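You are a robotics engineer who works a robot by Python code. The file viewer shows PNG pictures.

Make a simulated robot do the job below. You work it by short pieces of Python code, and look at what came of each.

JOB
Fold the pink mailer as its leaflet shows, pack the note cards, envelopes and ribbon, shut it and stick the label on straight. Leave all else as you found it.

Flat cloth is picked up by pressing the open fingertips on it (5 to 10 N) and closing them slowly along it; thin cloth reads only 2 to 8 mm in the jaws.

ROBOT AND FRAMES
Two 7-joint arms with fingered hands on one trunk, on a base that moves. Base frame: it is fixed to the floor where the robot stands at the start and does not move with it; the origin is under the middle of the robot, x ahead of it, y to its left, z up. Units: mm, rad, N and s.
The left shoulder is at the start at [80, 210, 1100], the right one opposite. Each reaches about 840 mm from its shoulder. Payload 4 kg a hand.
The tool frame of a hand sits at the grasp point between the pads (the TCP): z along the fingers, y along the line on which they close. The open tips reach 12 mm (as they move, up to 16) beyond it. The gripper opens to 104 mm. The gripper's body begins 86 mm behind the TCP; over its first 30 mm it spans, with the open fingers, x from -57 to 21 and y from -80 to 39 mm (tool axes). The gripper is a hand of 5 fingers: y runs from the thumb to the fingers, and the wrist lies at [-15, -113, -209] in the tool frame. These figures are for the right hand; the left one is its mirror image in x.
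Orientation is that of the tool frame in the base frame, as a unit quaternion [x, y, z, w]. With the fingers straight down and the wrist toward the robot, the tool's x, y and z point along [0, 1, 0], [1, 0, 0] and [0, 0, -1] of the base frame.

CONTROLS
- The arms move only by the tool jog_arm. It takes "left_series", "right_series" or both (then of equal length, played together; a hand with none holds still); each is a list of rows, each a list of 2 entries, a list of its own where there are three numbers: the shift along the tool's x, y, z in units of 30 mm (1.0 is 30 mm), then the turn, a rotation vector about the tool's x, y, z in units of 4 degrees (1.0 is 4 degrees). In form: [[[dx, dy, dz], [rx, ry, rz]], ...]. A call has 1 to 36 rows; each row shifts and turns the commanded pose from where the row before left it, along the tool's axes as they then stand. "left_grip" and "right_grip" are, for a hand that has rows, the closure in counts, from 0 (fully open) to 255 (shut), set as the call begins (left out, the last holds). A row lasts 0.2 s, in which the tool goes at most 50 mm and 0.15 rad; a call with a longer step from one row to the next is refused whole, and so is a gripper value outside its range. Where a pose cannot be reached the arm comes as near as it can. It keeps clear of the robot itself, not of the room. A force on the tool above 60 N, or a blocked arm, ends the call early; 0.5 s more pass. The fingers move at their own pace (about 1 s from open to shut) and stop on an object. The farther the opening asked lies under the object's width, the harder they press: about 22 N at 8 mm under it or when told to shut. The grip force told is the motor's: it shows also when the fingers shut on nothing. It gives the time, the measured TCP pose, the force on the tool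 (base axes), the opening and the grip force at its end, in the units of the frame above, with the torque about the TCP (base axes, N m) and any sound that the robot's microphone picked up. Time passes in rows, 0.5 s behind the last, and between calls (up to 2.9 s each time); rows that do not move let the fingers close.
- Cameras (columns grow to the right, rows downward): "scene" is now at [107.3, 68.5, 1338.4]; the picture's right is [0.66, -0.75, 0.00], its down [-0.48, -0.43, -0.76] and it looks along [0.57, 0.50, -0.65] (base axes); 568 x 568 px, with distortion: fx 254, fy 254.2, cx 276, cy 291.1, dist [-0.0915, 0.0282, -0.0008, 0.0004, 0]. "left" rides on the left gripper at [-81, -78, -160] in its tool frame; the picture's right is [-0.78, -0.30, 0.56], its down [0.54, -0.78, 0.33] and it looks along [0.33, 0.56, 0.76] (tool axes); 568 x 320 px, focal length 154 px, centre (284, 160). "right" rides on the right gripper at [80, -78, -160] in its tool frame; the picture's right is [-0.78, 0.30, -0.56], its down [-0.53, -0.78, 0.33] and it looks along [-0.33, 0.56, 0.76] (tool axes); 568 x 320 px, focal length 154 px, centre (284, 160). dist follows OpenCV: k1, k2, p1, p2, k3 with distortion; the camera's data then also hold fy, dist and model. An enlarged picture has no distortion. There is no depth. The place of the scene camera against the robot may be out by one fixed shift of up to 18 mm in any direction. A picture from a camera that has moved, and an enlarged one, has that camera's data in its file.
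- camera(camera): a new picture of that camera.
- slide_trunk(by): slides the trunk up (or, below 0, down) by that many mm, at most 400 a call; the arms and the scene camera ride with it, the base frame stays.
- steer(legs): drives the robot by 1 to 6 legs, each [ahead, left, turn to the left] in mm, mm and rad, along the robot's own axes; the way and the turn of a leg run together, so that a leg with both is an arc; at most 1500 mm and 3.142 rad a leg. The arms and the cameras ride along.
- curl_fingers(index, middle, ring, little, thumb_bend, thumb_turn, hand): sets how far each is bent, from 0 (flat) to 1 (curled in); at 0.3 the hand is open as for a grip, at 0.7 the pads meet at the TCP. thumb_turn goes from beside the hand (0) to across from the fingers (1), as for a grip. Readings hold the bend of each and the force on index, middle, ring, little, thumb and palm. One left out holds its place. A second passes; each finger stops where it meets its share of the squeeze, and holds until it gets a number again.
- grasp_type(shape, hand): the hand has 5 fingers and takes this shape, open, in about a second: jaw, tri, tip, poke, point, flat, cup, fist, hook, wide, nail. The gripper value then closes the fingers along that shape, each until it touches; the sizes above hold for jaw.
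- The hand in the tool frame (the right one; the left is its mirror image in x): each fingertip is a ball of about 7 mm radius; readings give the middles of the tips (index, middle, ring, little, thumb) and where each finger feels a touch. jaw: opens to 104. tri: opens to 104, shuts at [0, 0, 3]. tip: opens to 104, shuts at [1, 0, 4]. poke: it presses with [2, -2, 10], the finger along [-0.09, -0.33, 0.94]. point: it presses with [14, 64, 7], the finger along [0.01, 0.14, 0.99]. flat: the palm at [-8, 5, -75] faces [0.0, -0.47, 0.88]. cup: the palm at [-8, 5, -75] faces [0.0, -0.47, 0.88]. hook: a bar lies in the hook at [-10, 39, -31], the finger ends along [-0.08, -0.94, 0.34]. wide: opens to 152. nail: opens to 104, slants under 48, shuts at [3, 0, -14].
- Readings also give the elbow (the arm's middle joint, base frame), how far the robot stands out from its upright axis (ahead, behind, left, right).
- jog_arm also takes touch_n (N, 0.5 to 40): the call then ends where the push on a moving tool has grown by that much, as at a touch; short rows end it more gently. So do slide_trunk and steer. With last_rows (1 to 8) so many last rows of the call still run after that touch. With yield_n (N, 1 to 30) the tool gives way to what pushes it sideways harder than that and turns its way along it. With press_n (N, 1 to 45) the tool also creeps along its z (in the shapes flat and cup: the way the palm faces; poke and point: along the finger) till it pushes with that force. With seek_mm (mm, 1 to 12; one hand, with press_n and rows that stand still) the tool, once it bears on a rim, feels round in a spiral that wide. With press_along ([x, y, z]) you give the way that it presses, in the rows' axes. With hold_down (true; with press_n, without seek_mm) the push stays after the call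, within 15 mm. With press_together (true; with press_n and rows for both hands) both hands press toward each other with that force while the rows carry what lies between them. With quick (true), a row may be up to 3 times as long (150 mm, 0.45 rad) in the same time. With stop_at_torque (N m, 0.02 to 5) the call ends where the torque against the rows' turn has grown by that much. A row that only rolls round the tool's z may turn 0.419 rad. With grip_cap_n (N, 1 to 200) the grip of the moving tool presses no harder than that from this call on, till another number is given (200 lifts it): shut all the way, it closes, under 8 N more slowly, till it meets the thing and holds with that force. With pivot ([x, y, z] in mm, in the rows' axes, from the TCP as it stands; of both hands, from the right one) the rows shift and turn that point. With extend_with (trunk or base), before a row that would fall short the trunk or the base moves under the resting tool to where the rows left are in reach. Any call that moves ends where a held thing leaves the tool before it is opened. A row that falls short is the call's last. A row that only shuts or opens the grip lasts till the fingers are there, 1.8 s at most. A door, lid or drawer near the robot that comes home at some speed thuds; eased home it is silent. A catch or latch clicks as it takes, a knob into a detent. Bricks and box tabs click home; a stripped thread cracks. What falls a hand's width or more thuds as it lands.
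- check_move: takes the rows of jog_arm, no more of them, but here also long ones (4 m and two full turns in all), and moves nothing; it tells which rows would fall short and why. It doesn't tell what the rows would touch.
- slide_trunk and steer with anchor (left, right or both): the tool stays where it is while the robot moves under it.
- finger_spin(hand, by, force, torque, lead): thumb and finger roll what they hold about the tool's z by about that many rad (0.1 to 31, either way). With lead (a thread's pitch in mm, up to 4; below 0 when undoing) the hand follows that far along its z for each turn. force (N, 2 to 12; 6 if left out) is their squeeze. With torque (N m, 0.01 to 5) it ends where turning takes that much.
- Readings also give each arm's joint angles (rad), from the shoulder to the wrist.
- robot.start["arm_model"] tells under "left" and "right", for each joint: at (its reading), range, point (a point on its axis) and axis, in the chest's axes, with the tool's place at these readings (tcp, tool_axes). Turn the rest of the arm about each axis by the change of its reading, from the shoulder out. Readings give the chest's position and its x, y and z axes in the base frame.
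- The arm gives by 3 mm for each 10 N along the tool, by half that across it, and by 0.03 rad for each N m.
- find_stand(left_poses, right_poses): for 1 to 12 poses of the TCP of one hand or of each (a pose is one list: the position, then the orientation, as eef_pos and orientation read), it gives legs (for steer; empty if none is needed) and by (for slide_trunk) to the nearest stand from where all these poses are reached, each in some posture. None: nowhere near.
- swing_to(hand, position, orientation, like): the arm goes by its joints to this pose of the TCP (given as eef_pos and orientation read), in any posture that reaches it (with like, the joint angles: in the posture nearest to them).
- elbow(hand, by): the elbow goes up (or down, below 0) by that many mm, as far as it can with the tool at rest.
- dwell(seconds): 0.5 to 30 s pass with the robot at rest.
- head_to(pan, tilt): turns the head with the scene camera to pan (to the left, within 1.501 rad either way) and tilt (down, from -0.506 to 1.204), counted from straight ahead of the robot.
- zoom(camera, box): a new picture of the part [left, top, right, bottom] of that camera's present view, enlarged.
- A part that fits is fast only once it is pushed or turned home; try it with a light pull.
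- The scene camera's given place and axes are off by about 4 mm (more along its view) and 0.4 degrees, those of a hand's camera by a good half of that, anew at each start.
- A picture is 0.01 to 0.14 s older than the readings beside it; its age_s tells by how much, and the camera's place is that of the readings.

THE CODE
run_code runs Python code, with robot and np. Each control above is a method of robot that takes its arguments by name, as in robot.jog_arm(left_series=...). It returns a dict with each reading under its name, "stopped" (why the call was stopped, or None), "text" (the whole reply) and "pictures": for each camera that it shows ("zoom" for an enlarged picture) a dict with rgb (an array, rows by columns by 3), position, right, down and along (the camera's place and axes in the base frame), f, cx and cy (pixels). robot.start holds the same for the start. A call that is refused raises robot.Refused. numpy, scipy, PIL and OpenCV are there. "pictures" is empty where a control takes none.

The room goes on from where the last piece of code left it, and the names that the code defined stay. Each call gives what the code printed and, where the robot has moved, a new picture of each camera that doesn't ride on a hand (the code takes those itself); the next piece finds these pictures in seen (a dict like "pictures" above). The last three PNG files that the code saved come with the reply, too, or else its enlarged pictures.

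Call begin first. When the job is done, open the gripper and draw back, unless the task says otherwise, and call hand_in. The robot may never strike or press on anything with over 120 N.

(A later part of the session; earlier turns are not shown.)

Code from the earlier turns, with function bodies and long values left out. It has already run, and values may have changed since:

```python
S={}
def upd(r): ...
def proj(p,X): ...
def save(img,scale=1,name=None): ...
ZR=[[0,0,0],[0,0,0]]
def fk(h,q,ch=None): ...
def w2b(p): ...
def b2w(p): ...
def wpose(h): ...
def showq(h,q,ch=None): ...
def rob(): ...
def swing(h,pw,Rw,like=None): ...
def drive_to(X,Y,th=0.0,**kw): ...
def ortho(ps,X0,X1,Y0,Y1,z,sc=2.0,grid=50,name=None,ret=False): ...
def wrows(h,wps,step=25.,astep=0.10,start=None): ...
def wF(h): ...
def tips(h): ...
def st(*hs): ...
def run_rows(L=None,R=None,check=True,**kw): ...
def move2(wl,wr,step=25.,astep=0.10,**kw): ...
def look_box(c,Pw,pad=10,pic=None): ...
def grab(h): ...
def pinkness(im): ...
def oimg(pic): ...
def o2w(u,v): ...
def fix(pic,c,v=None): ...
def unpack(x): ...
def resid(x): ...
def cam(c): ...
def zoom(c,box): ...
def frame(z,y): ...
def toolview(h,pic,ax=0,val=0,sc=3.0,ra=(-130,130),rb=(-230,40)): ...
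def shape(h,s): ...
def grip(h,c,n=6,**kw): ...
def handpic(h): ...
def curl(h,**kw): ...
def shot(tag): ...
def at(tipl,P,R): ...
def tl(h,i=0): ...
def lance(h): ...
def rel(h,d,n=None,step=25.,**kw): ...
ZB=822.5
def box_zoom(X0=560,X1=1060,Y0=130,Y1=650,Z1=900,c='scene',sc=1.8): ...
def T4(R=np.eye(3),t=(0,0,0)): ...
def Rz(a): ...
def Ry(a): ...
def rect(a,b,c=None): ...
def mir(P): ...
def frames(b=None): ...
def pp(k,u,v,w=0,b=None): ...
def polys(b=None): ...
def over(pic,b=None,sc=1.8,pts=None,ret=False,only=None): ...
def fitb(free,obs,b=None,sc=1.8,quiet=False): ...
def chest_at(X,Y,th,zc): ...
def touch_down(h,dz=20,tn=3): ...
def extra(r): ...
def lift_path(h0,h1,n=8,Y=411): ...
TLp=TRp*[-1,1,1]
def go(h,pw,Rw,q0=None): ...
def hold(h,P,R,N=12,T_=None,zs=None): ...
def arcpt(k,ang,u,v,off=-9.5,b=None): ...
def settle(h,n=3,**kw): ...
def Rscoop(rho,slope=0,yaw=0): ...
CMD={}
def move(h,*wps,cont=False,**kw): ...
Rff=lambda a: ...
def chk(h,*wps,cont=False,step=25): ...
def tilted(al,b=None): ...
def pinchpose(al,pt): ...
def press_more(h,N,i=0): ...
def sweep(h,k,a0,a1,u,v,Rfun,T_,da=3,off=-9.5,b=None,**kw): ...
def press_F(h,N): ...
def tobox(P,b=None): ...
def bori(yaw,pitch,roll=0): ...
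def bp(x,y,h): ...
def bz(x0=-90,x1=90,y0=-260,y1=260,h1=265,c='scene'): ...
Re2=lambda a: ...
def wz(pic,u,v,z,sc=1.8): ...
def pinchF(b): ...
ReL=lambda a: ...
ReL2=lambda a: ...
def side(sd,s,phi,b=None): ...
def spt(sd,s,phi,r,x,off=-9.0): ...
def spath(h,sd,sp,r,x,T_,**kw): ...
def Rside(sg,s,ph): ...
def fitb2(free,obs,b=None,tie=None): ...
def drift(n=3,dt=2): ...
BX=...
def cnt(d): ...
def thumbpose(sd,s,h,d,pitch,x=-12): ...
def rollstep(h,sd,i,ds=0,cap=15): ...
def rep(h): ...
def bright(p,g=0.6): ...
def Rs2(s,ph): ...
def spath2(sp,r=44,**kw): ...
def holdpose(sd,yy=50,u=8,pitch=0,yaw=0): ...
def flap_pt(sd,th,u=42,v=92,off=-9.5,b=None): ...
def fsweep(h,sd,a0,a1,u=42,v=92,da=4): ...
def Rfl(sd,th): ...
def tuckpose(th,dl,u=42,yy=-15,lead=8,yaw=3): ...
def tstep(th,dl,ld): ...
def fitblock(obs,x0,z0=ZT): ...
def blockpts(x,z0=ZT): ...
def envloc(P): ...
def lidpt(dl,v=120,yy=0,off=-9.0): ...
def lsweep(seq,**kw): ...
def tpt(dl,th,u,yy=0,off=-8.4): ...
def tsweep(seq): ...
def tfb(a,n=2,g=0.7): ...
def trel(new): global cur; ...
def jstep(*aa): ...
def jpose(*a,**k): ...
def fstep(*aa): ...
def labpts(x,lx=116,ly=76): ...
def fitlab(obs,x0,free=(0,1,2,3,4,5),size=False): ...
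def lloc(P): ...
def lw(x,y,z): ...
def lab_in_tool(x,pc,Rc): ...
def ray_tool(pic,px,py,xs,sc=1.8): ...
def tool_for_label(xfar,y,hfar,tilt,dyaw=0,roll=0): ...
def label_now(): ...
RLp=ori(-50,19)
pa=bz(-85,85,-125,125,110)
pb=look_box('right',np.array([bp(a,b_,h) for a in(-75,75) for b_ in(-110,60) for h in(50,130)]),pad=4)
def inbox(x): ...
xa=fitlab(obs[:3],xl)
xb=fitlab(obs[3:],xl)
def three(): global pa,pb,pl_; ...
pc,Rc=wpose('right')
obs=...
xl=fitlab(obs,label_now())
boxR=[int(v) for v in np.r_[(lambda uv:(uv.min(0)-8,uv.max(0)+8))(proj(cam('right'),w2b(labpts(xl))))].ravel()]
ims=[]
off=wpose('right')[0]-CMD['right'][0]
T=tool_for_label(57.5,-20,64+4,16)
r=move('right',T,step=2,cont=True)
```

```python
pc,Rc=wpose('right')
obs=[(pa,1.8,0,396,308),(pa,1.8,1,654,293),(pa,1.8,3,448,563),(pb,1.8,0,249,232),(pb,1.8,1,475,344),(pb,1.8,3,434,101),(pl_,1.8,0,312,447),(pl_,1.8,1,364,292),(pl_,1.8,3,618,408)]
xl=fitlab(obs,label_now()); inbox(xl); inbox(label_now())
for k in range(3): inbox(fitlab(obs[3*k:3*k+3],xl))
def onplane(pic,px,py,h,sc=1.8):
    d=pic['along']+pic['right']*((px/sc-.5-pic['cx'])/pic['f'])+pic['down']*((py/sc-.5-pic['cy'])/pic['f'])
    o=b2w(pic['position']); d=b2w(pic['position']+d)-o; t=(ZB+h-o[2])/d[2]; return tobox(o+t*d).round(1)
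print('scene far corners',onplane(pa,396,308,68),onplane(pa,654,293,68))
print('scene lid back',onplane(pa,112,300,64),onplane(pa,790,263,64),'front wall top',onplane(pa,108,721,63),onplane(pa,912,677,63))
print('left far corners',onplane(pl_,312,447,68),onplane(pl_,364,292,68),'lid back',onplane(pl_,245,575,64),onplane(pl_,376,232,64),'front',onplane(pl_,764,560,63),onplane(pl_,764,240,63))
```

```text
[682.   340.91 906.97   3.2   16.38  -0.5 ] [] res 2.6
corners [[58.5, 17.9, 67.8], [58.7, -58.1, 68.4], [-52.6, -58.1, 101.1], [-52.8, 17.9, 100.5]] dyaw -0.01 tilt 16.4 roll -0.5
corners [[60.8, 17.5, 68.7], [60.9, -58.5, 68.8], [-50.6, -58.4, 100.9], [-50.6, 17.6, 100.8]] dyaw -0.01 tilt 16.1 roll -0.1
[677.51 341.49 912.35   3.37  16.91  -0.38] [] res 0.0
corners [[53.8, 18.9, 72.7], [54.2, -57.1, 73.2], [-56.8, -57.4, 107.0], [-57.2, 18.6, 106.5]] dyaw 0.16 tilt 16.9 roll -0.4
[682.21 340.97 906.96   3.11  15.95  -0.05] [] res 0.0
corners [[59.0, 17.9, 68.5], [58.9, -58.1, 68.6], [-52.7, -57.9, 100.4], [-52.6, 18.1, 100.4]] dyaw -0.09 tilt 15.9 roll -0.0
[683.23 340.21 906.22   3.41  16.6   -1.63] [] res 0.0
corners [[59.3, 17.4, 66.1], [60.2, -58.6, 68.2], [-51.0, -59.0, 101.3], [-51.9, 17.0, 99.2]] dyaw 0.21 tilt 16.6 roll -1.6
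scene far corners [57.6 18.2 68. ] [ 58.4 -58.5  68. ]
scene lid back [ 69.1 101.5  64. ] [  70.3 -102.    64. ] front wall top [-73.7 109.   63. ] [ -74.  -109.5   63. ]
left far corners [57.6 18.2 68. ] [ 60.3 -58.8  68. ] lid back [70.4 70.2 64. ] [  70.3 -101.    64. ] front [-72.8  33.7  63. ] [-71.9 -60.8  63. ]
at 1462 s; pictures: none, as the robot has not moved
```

```python
p,R=CMD['right']
r=move('right',(p+[0,0,-5.0],R),step=1,cont=True); print(r['stopped'],r.get('sound')); st('right')
r=move('left',at(TLp,bp(47,-20,100),RLp),at(TLp,bp(47,-20,82),RLp),step=5,cont=True); print(r['stopped']); rep('left')
three()
```

```text
None None
 right: p=[638.6 337.2 912.2] z=[ 0.97  0.06 -0.24] y=[ 0.24 -0.    0.97] F=[ 0.1 -0.2  1.1] w=0.0 q=[ 0.07 -0.08 -0.35  1.01  0.21  1.07 -0.2 ] ff=[3.8, 3.6, 0.0, 0.1, 7.5, 0.0]
None
thumb [ 30.9  -6.8 124.6] idx [ 45.  -18.   82.5] [0.1, 0.0, 0.1, 0.0, 0.0, 0.0] [-0.  -0.4 -0.5] w 0.2
at 1467 s; pictures: scene, im0269.png, im0270.png, im0271.png
```

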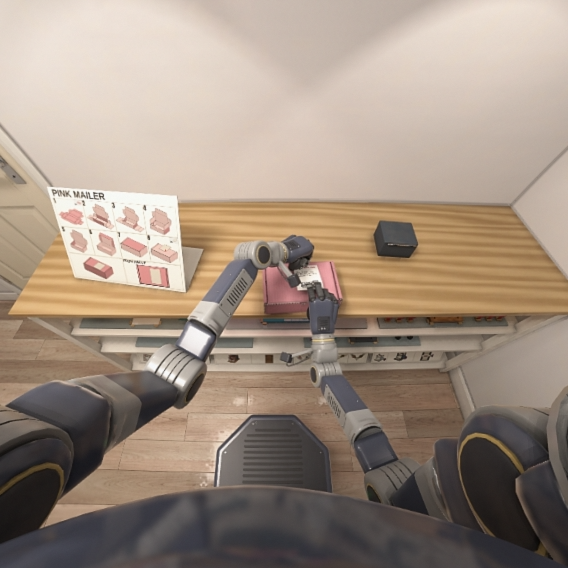

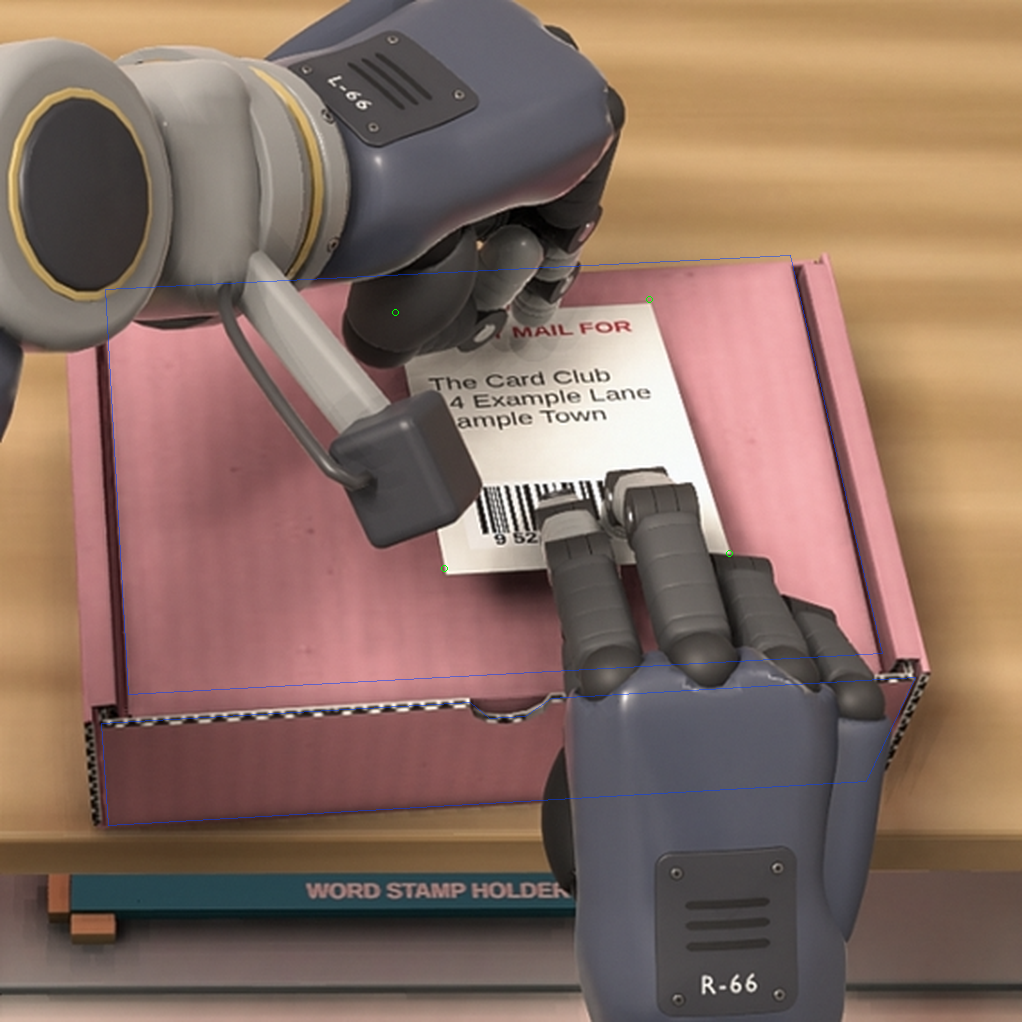

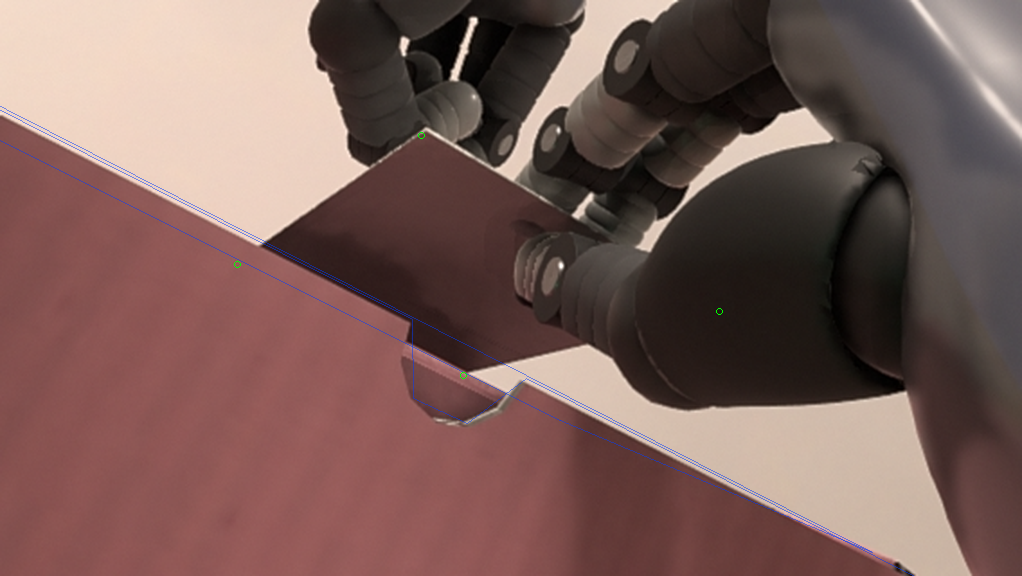

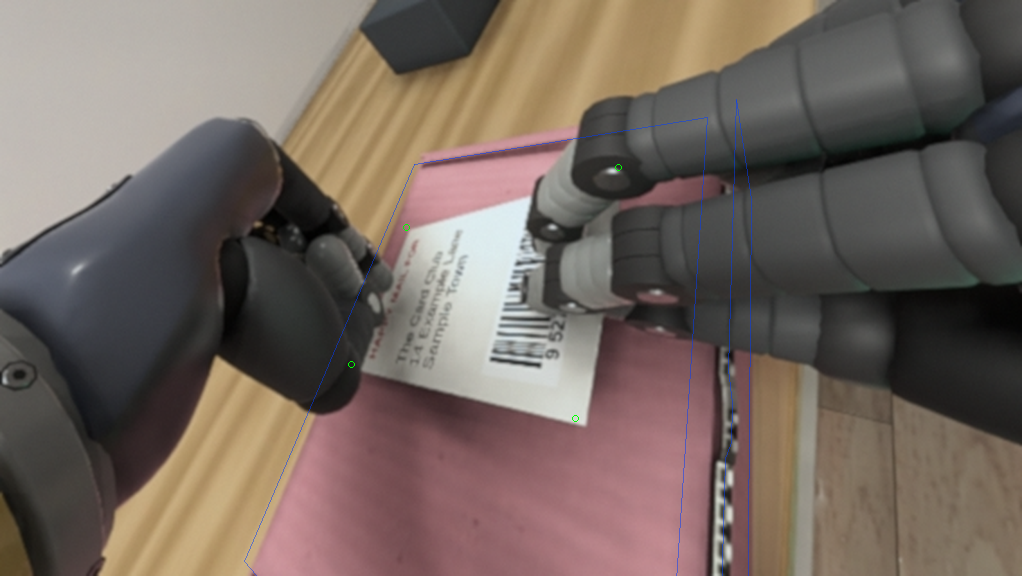

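```python
p,R=CMD['left']; p=p+[2,-1.5,0]
for k in range(1,16):
    r=move('left',(p+[0,0,-1.0*k-2],R),step=1.5,cont=True)
    f=S['left_finger forces'][0]
    print(k,tobox(tips('left')[0]).round(1),f,wF('left').round(1),S['right_finger forces'],r['stopped'],r.get('sound'))
    if f>1.2 or r['stopped']: break
three()
```

```text
1 [ 46.3 -20.5  80.3] 0.0 [-0.4 -0.1 -0.4] [3.8, 3.5, 0.0, 0.2, 7.3, 0.0] None None
2 [ 46.2 -19.9  79.6] 0.0 [-0.2  0.6 -0.4] [3.8, 3.5, 0.1, 0.0, 7.3, 0.0] None None
3 [ 46.6 -20.   78.1] 0.0 [0.2 0.4 0.1] [3.8, 3.5, 0.1, 0.0, 7.4, 0.1] None None
4 [ 47.5 -19.7  77. ] 0.1 [-0.8  0.5  0.2] [3.7, 3.7, 0.1, 0.0, 7.4, 0.0] None None
5 [ 47.7 -20.   74.4] 0.0 [ 0.  -0.3 -0.1] [3.6, 3.7, 0.0, 0.1, 7.3, 0.1] None None
6 [ 48.8 -19.3  74.7] 0.0 [ 0.4 -0.1  0.5] [3.5, 3.7, 0.1, 0.0, 7.3, 0.1] None None
7 [ 47.7 -20.2  73.2] 0.1 [-0.4 -0.1  0. ] [3.5, 3.8, 0.0, 0.1, 7.3, 0.0] None None
8 [ 47.6 -21.1  72.1] 0.8 [ 0.3 -0.1  1.3] [3.5, 3.8, 0.0, 0.0, 7.3, 0.0] None None
9 [ 48.5 -21.5  72.3] 2.4 [0.8 0.5 3.2] [3.3, 3.5, 0.0, 0.1, 7.3, 0.0] None None
at 1472 s; pictures: scene, im0272.png, im0273.png, im0274.png
```

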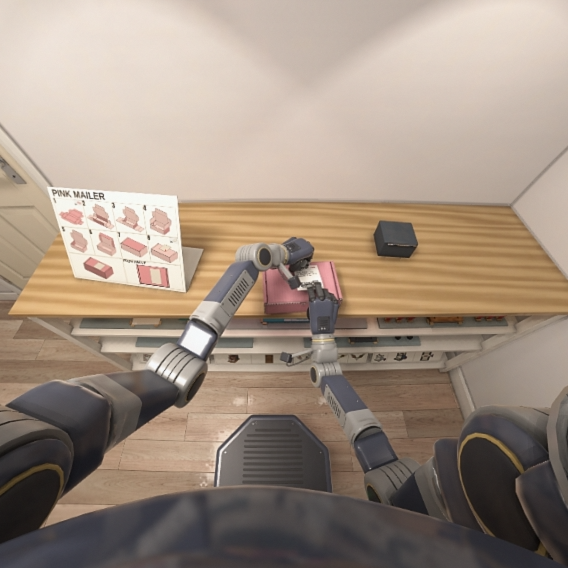

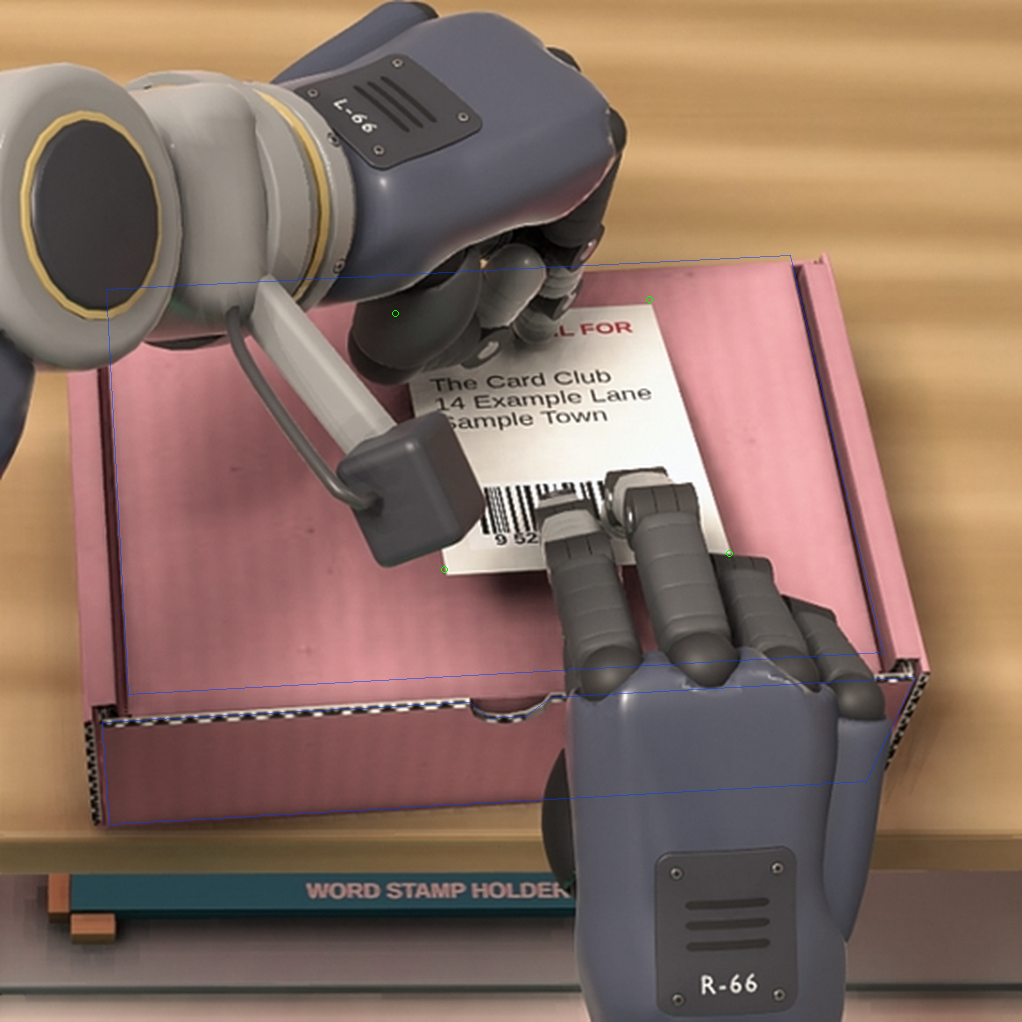

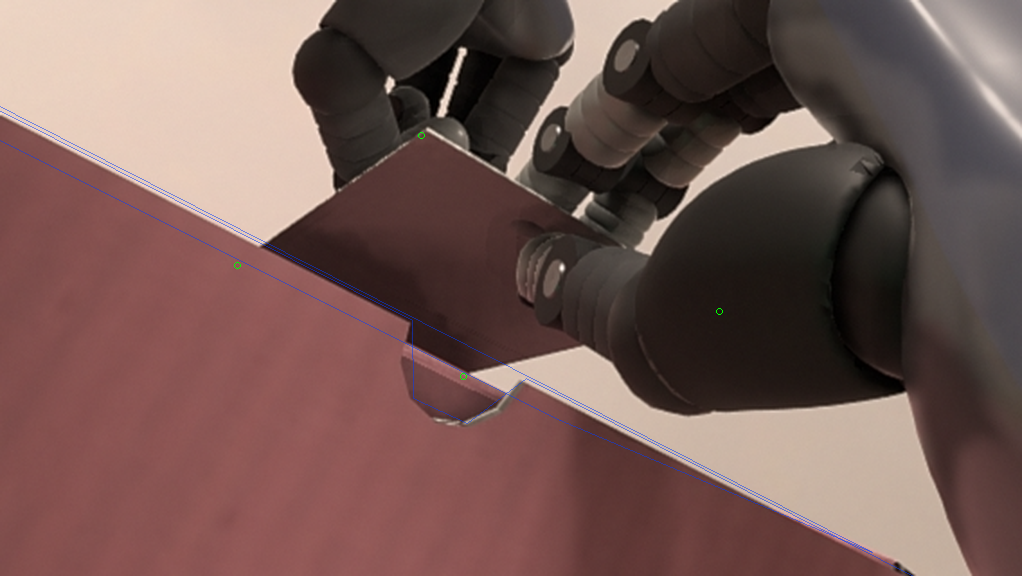

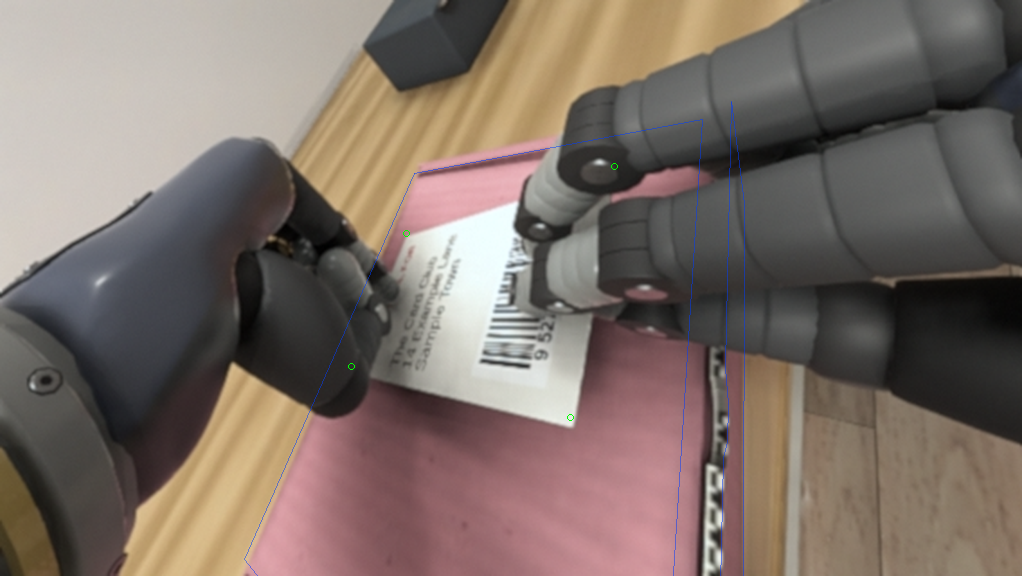

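```python
r=curl('right',index=0.62,middle=0.62); print(r['stopped'],r.get('sound'),S['right_bend']); rep('right'); rep('left')
three()
```

```text
None None [0.64, 0.64, 1.0, 1.0, 0.7, 1.0]
thumb [-39.4 -21.3  84.1] idx [-33.9 -12.6 104.1] [0.1, 0.1, 0.0, 0.0, 0.3, 0.0] [ 0.3 -0.3 -0.3] w 7.1
thumb [ 33.8  -9.6 114.8] idx [ 48.6 -21.4  72.4] [3.0, 0.0, 0.0, 0.1, 0.0, 0.1] [0.7 0.7 2.9] w 0.2
at 1473 s; pictures: scene, im0275.png, im0276.png, im0277.png
```

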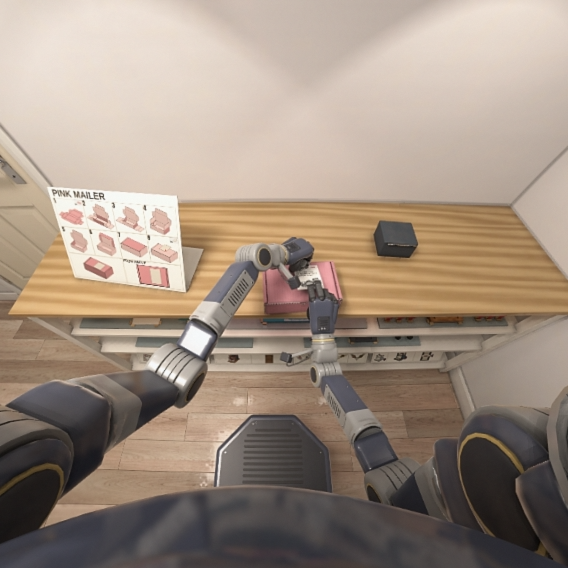

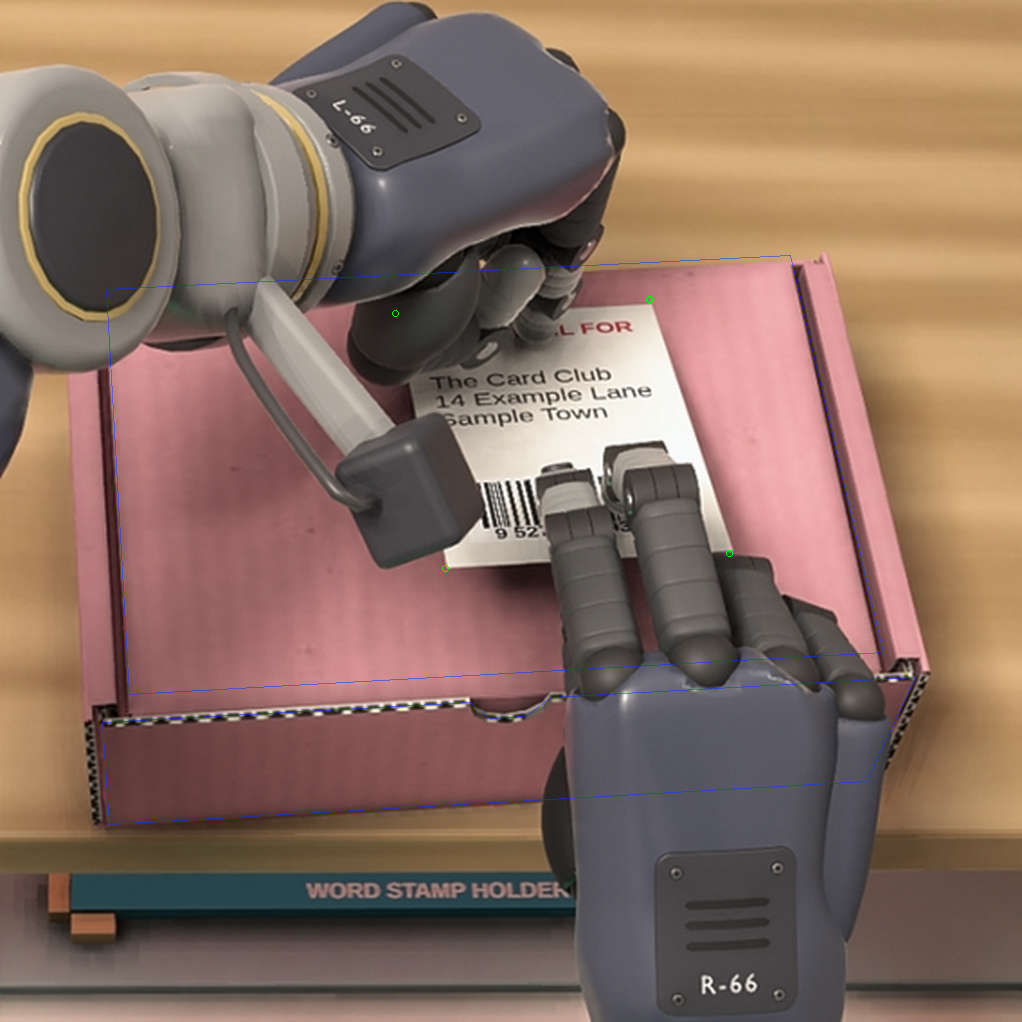

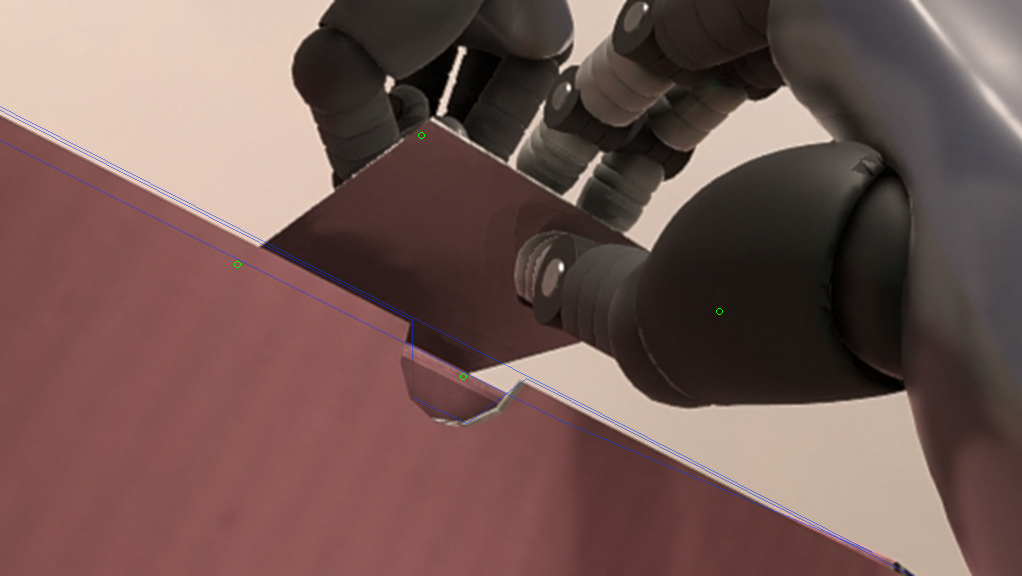

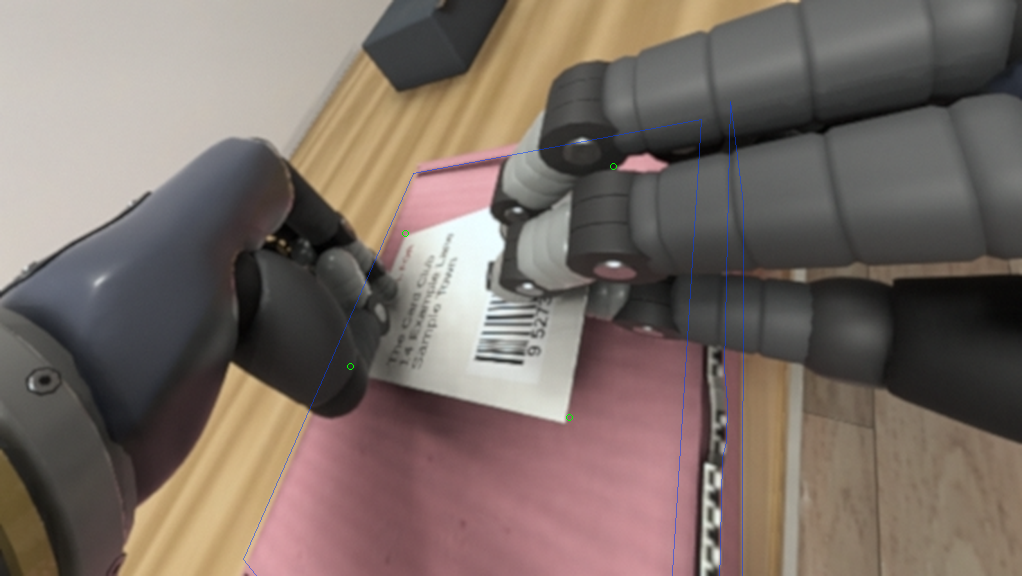

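```python
ux=bp(1,0,0)-bp(0,0,0); p,R=CMD['right']
r=move('right',(p-12*ux,R),step=1.5,cont=True); print(r['stopped'],r.get('sound')); rep('right'); rep('left')
three()
```

```text
None None
thumb [-52.8 -22.   87.5] idx [-48.  -12.9 107.5] [0.0, 0.0, 0.0, 0.0, 0.5, 0.0] [0.2 0.6 0.2] w 7.9
thumb [ 35.2 -10.  114.9] idx [ 40.5 -14.9  73.2] [3.5, 0.0, 0.0, 0.0, 0.0, 0.0] [ 2.  -0.2  2.8] w 0.2
at 1476 s; pictures: scene, im0278.png, im0279.png, im0280.png
```

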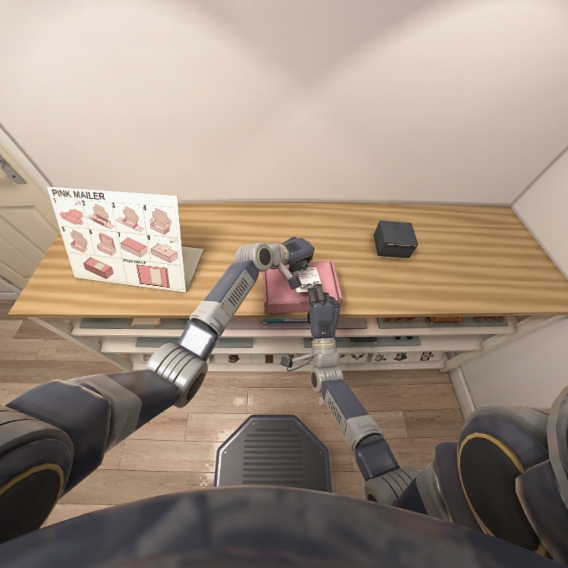

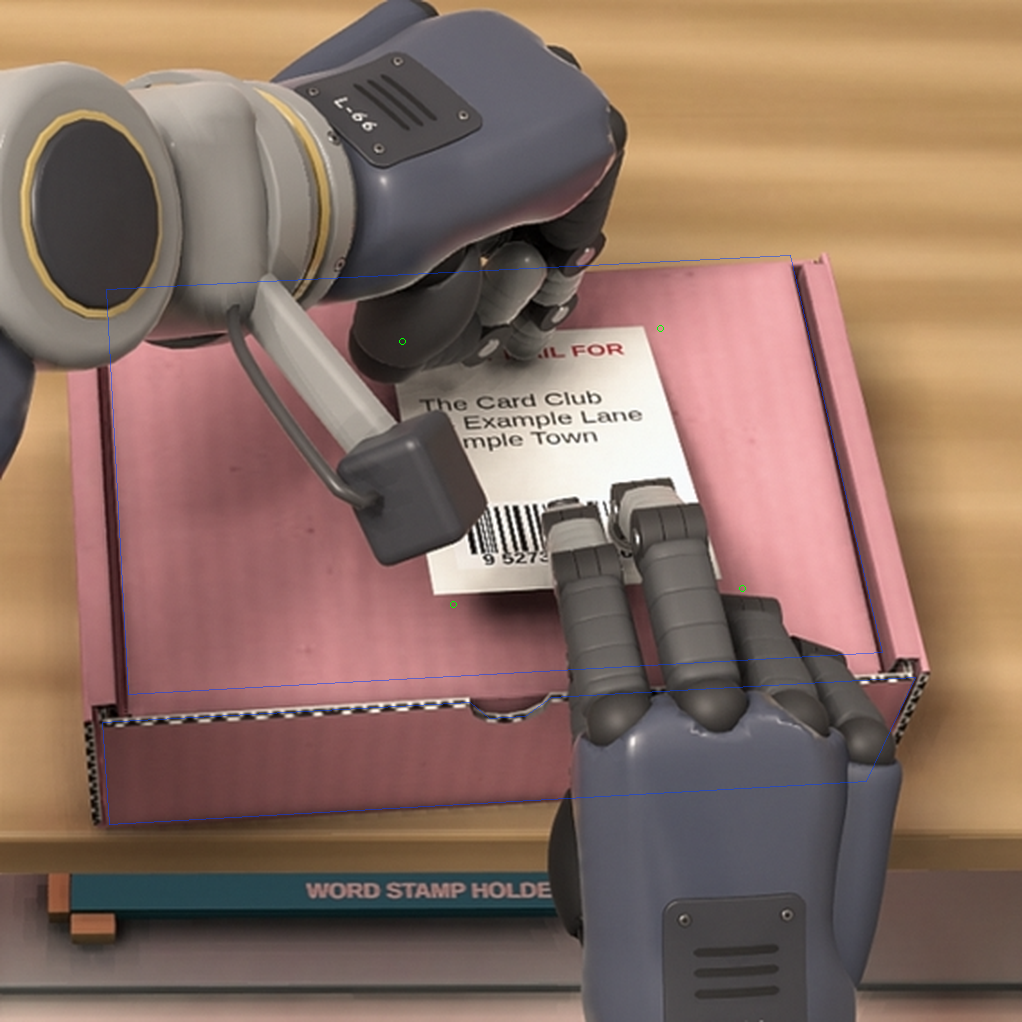

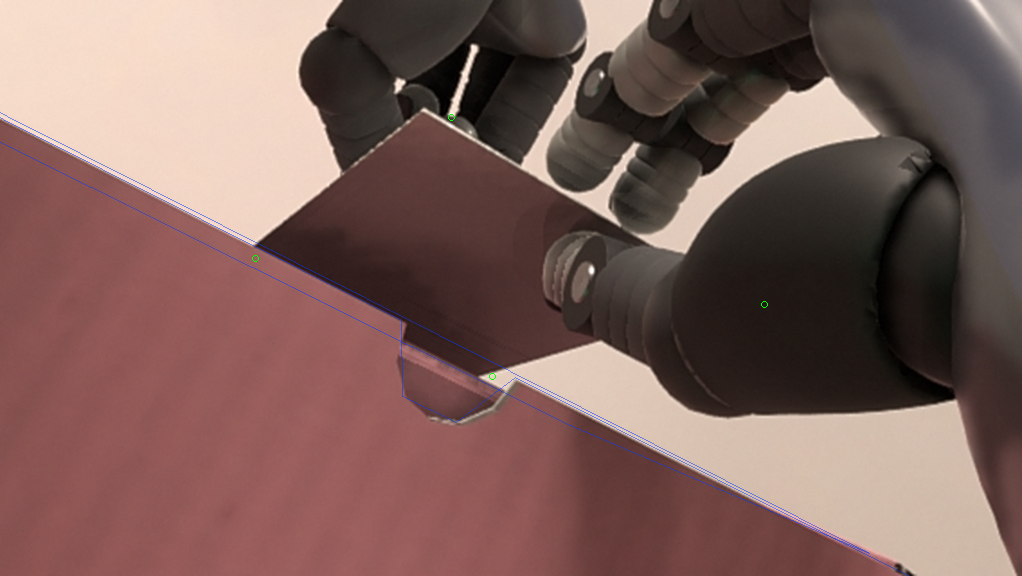

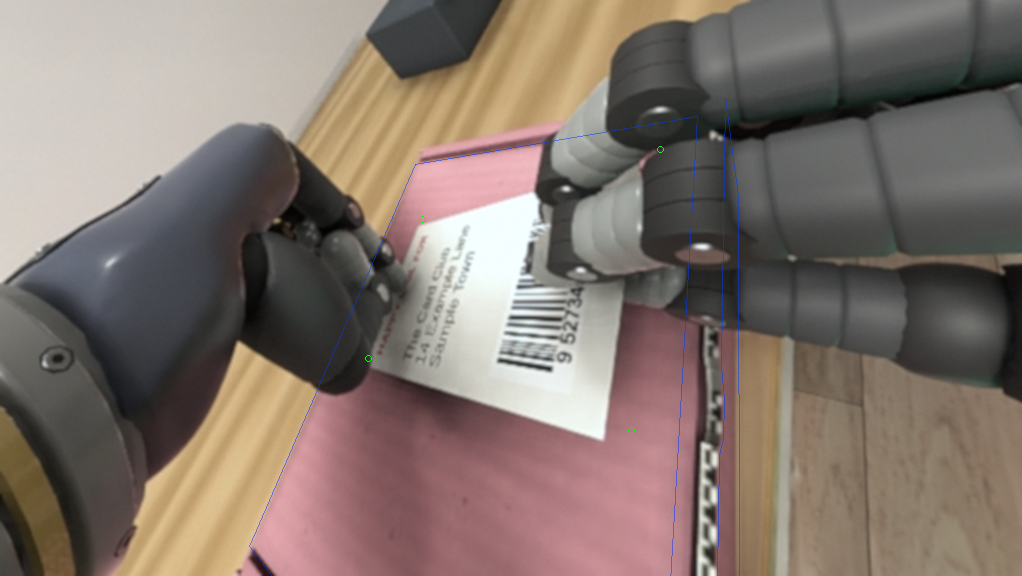

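```python
print({k:v for k,v in S.items() if k.startswith('left_')})
pl,Rl=wpose('left'); print([Rl.inv().apply(t-pl).round(1) for t in tips('left')], CMD['left'][0], pl)
print(r['text'][:2500])
```

```text
{'left_eef_pos': [612.2, 524.9, 898.4], 'left_orientation': [0.873, 0.458, 0.078, 0.148], 'left_contact_force': [2.0, 0.3, 2.8], 'left_ft_torque': [-0.02, 0.05, 0.03], 'left_gripper_width': 0.2, 'left_finger_force': 0.0, 'left_shape': 'poke', 'left_bend': [0.75, 0.93, 0.95, 0.96, 1.0, 1.0], 'left_finger forces': [3.5, 0.0, 0.0, 0.0, 0.0, 0.0], 'left_fingertips': [[-5.3, -9.3, -0.4], [8.4, -4.5, -47.4], [24.8, -6.8, -55.5], [36.6, -7.9, -61.8], [-6.6, -2.3, -42.1]], 'left_joint angles': [-0.278, 0.59, -0.213, 0.948, 0.686, -0.667, -0.705], 'left_elbow': [178.6, 697.5, 1053.2], 'left_mean force': [0.48, 0.27, 3.03], 'left_touch': [[-10.0, -9.8, 6.7], None, None, None, None]}
[array([-5.3, -9.3, -0.4]), array([  8.4,  -4.5, -47.4]), array([ 24.8,  -6.8, -55.5]), array([ 36.6,  -7.9, -61.8]), array([ -6.6,  -2.3, -42.1])] [727.86 345.8  896.16] [729.   344.78 898.4 ]
t: 1475.8
left_eef_pos: [612.2, 524.9, 898.4]
left_orientation: [0.873, 0.458, 0.078, 0.148]
left_contact_force: [2.0, 0.3, 2.8]
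left_ft_torque: [-0.02, 0.05, 0.03]
left_gripper_width: 0.2
left_finger_force: 0.0
left_shape: poke
left_bend: [0.75, 0.93, 0.95, 0.96, 1.0, 1.0]
left_finger forces: [3.5, 0.0, 0.0, 0.0, 0.0, 0.0]
left_fingertips: [[-5.3, -9.3, -0.4], [8.4, -4.5, -47.4], [24.8, -6.8, -55.5], [36.6, -7.9, -61.8], [-6.6, -2.3, -42.1]]
left_touch: [[-10.0, -9.8, 6.7], -, -, -, -]
left_joint angles: [-0.278, 0.59, -0.213, 0.948, 0.686, -0.667, -0.705]
left_elbow: [178.6, 697.5, 1053.2]
right_eef_pos: [514.3, 488.8, 915.6]
right_orientation: [0.463, 0.635, 0.505, 0.357]
right_contact_force: [0.0, 0.6, 0.2]
right_ft_torque: [0.01, 0.04, -0.04]
right_gripper_width: 7.9
right_finger_force: 0.0
right_shape: fingers
right_bend: [0.63, 0.64, 1.0, 1.0, 0.71, 1.0]
right_finger forces: [0.0, 0.0, 0.0, 0.0, 0.5, 0.0]
right_fingertips: [[9.3, 15.3, 2.7], [-7.7, 16.0, 2.7], [-24.5, -4.8, -65.3], [-36.2, -6.7, -69.6], [-0.1, -5.1, 2.7]]
right_touch: [-, -, -, -, [-0.1, 2.2, 3.4]]
right_joint angles: [0.075, -0.119, -0.335, 1.04, 0.192, 1.075, -0.195]
right_elbow: [81.4, 272.0, 1018.6]
right joints allow a turn about the tool's z of: [2.967, -2.618]
trunk travel left (down, up): [-688.0, 152.0]
robot x, y, heading: [-0.8, 474.0, 0.262]
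stands out: [648.0, 270.0, 289.0, 280.0]
chest position: [5.8, 471.4, 1312.9]
chest axes: [[0.9666, 0.2564, -0.0019], [-0.2564, 0.9666, 0.0004], [0.002, 0.0001, 1.0]]
head pan, tilt: [0.0, 1.0]
at 1476 s; pictures: none, as the robot has not moved
```

```python
uy=bp(0,1,0)-bp(0,0,0); p,R=CMD['right']
r=move('right',(p+5*ux+4*uy+[0,0,-1.5],R),step=1.5,cont=True); print(r['stopped']); rep('right'); rep('left'); print(S['left_bend'])
r=grip('right',255,n=6,grip_cap_n=8); print(r['stopped'],S['right_shape'],S['right_bend']); rep('right'); rep('left'); print(S['left_bend'])
three()
```

```text
None
thumb [-49.2 -17.2  83.8] idx [-42.9 -11.4 104.9] [0.1, 0.0, 0.0, 0.0, 0.1, 0.1] [ 0.   0.  -0.3] w 7.4
thumb [ 33.2 -10.2 111.8] idx [ 47.3 -21.8  70. ] [0.0, 0.0, 0.0, 0.0, 0.0, 0.0] [ 0.3 -0.5  0.6] w 0.2
[0.71, 0.93, 0.95, 0.96, 1.0, 1.0]
None tri [0.69, 0.7, 1.0, 1.0, 0.7, 1.0]
thumb [-48.5 -17.   85.3] idx [-45.5 -10.4  96.1] [3.4, 3.7, 0.1, 0.1, 7.1, 0.1] [-0.4 -0.8 -0.2] w 0.0
thumb [ 33.2 -10.2 112. ] idx [ 47.3 -21.8  70.2] [0.0, 0.1, 0.1, 0.0, 0.0, 0.0] [-0.4  0.5 -0.5] w 0.2
[0.71, 0.93, 0.95, 0.96, 1.0, 1.0]
at 1479 s; pictures: scene, im0281.png, im0282.png, im0283.png
```

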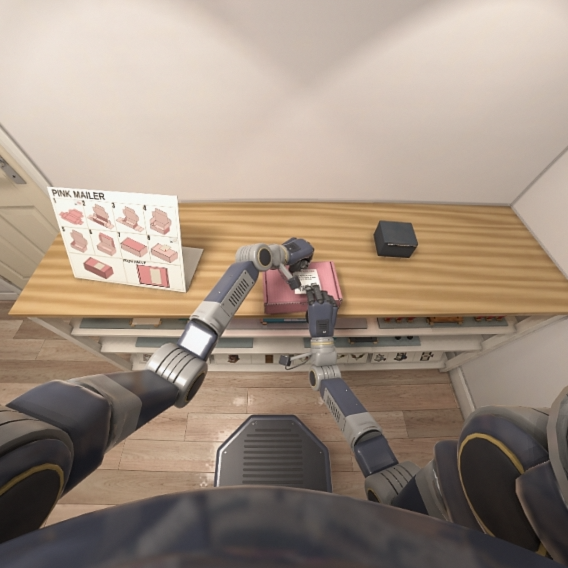

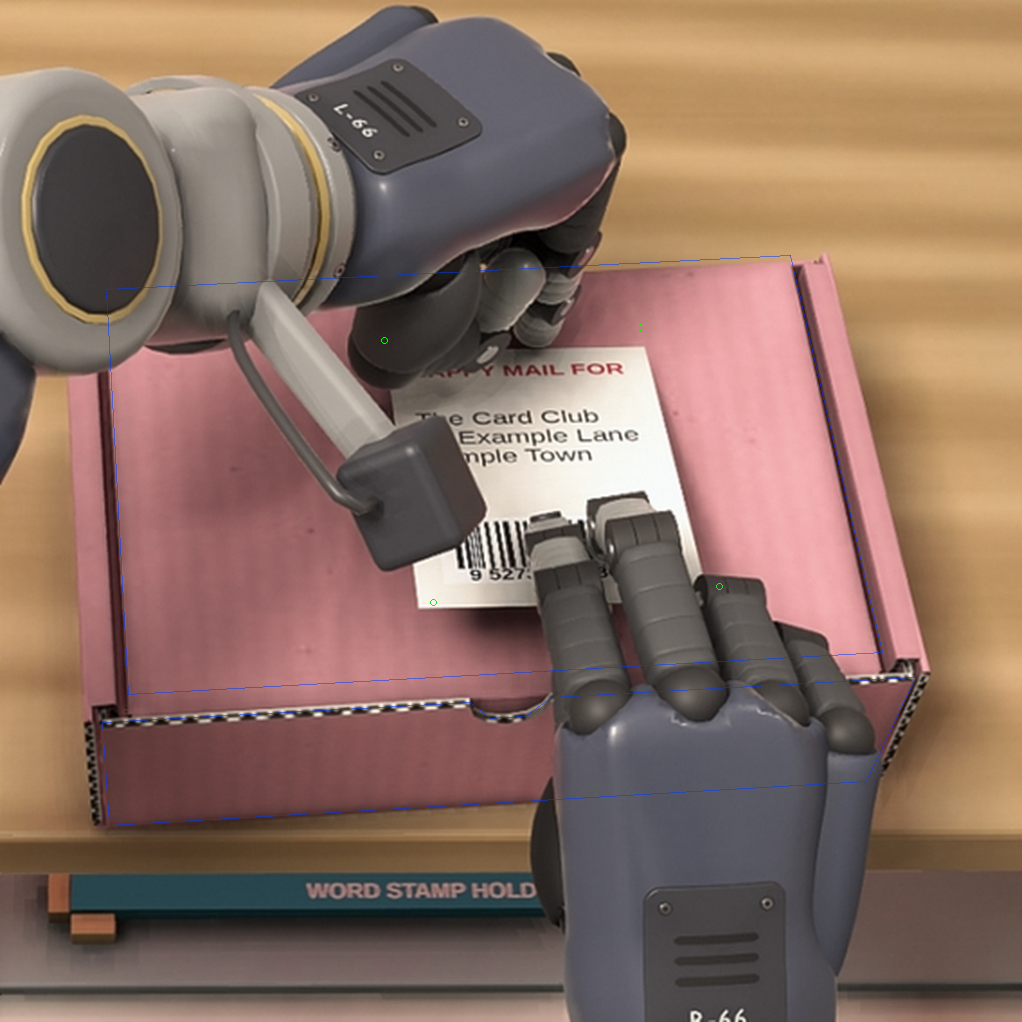

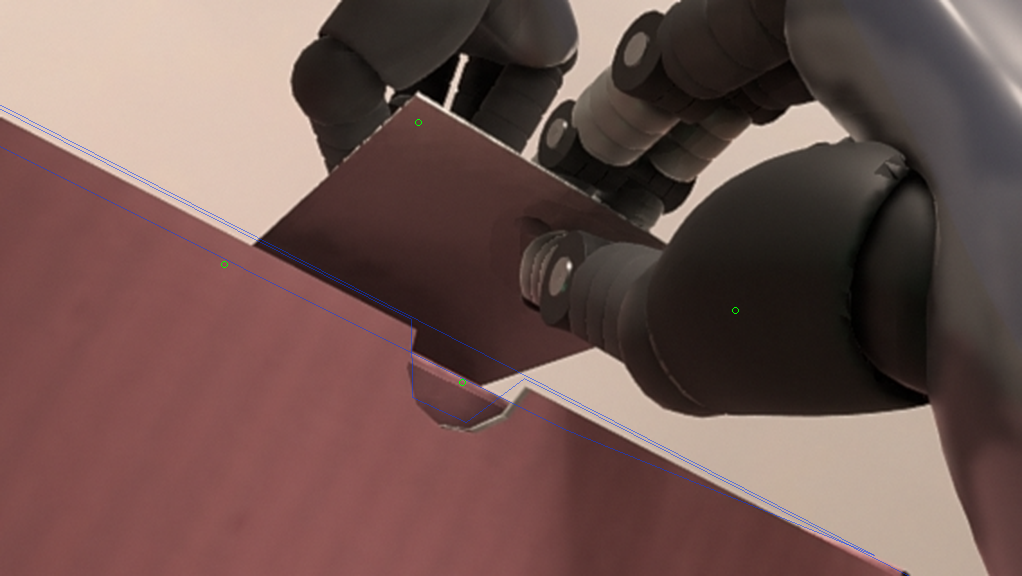

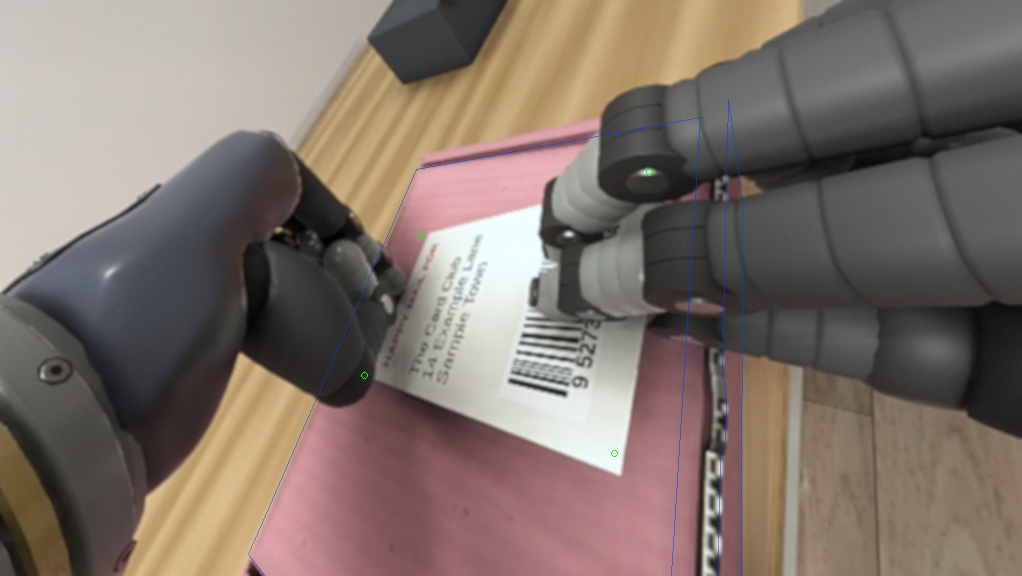

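```python
p,R=CMD['left']; r=move('left',(p+[0,0,25],R),step=4,cont=True)
p,R=CMD['right']; r=move('right',(p+[0,0,8],R),step=2,cont=True); print(r['stopped']); rep('right')
r=move('left',at(TLp,bp(58,55,95),RLp),at(TLp,bp(58,55,74),RLp),step=8,cont=True)
def ltip():
    pl,Rl=wpose('left'); return Rl.inv().apply(tips('left')[0]-pl).round(1)
p,R=CMD['left']
for k in range(1,10):
    r=move('left',(p+[0,0,-1.0*k],R),step=1.5,cont=True)
    f=S['left_finger forces'][0]
    print(k,tobox(tips('left')[0]).round(1),f,ltip(),wF('left').round(1))
    if f>2.3 or r['stopped']: break
for k in range(4):
    r=upd(robot.dwell(seconds=1.0)); extra(r); print(S['left_finger forces'][0],S['left_bend'][0],ltip(),wF('left').round(2),r.get('left_mean force'))
r=run_rows(R=[ZR]*8,check=False); print(S['left_finger forces'][0],S['left_bend'][0],ltip(),wF('left').round(2))
r=move('left',(p+[0,0,20],R),step=4,cont=True)
three()
```

```text
None
thumb [-46.5 -17.8  93.9] idx [-43.8  -9.2 103.7] [3.4, 3.7, 0.1, 0.0, 7.3, 0.1] [-0.3 -0.4 -0.2] w 0.0
1 [56.5 54.2 73.1] 0.1 [-2.3  0.8  3.2] [ 0.2 -0.1  0.5]
2 [55.4 55.6 72.9] 0.0 [-2.3  0.8  3.2] [ 0.1 -1.5 -0.2]
3 [56.9 56.4 71.7] 0.1 [-2.3  0.8  3.2] [-0.4  0.4  0. ]
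4 [54.5 57.  72.3] 0.0 [-2.3  0.8  3.2] [-0.3  0.4  0. ]
5 [56.9 55.6 69.2] 0.0 [-2.3  0.8  3.2] [ 0.4 -0.9  1.1]
6 [57.  56.1 68.7] 0.3 [-2.3  0.8  3.2] [-0.2 -0.5  0.9]
7 [56.1 56.6 69.3] 1.3 [-2.3  0.8  3.2] [-0.7  0.6  0.1]
8 [56.1 56.6 69.2] 3.5 [-2.3  0.8  3.2] [-1.6 -0.3  3.3]
2.8 0.71 [-2.3  0.8  3.2] [-1.45  0.4   3.1 ] [-0.36, -0.14, 2.64]
3.0 0.71 [-2.3  0.8  3.2] [0.6  0.67 2.3 ] [-0.27, -0.4, 3.09]
3.1 0.71 [-2.3  0.8  3.2] [-0.04 -0.92  3.6 ] [0.24, -0.49, 3.07]
3.1 0.71 [-2.3  0.8  3.2] [-0.9  -0.27  3.5 ] [0.04, -0.4, 2.93]
3.0 0.73 [-3.  -3.6  1.7] [ 0.46 -0.96  2.4 ]
at 1496 s; pictures: scene, im0284.png, im0285.png, im0286.png
```

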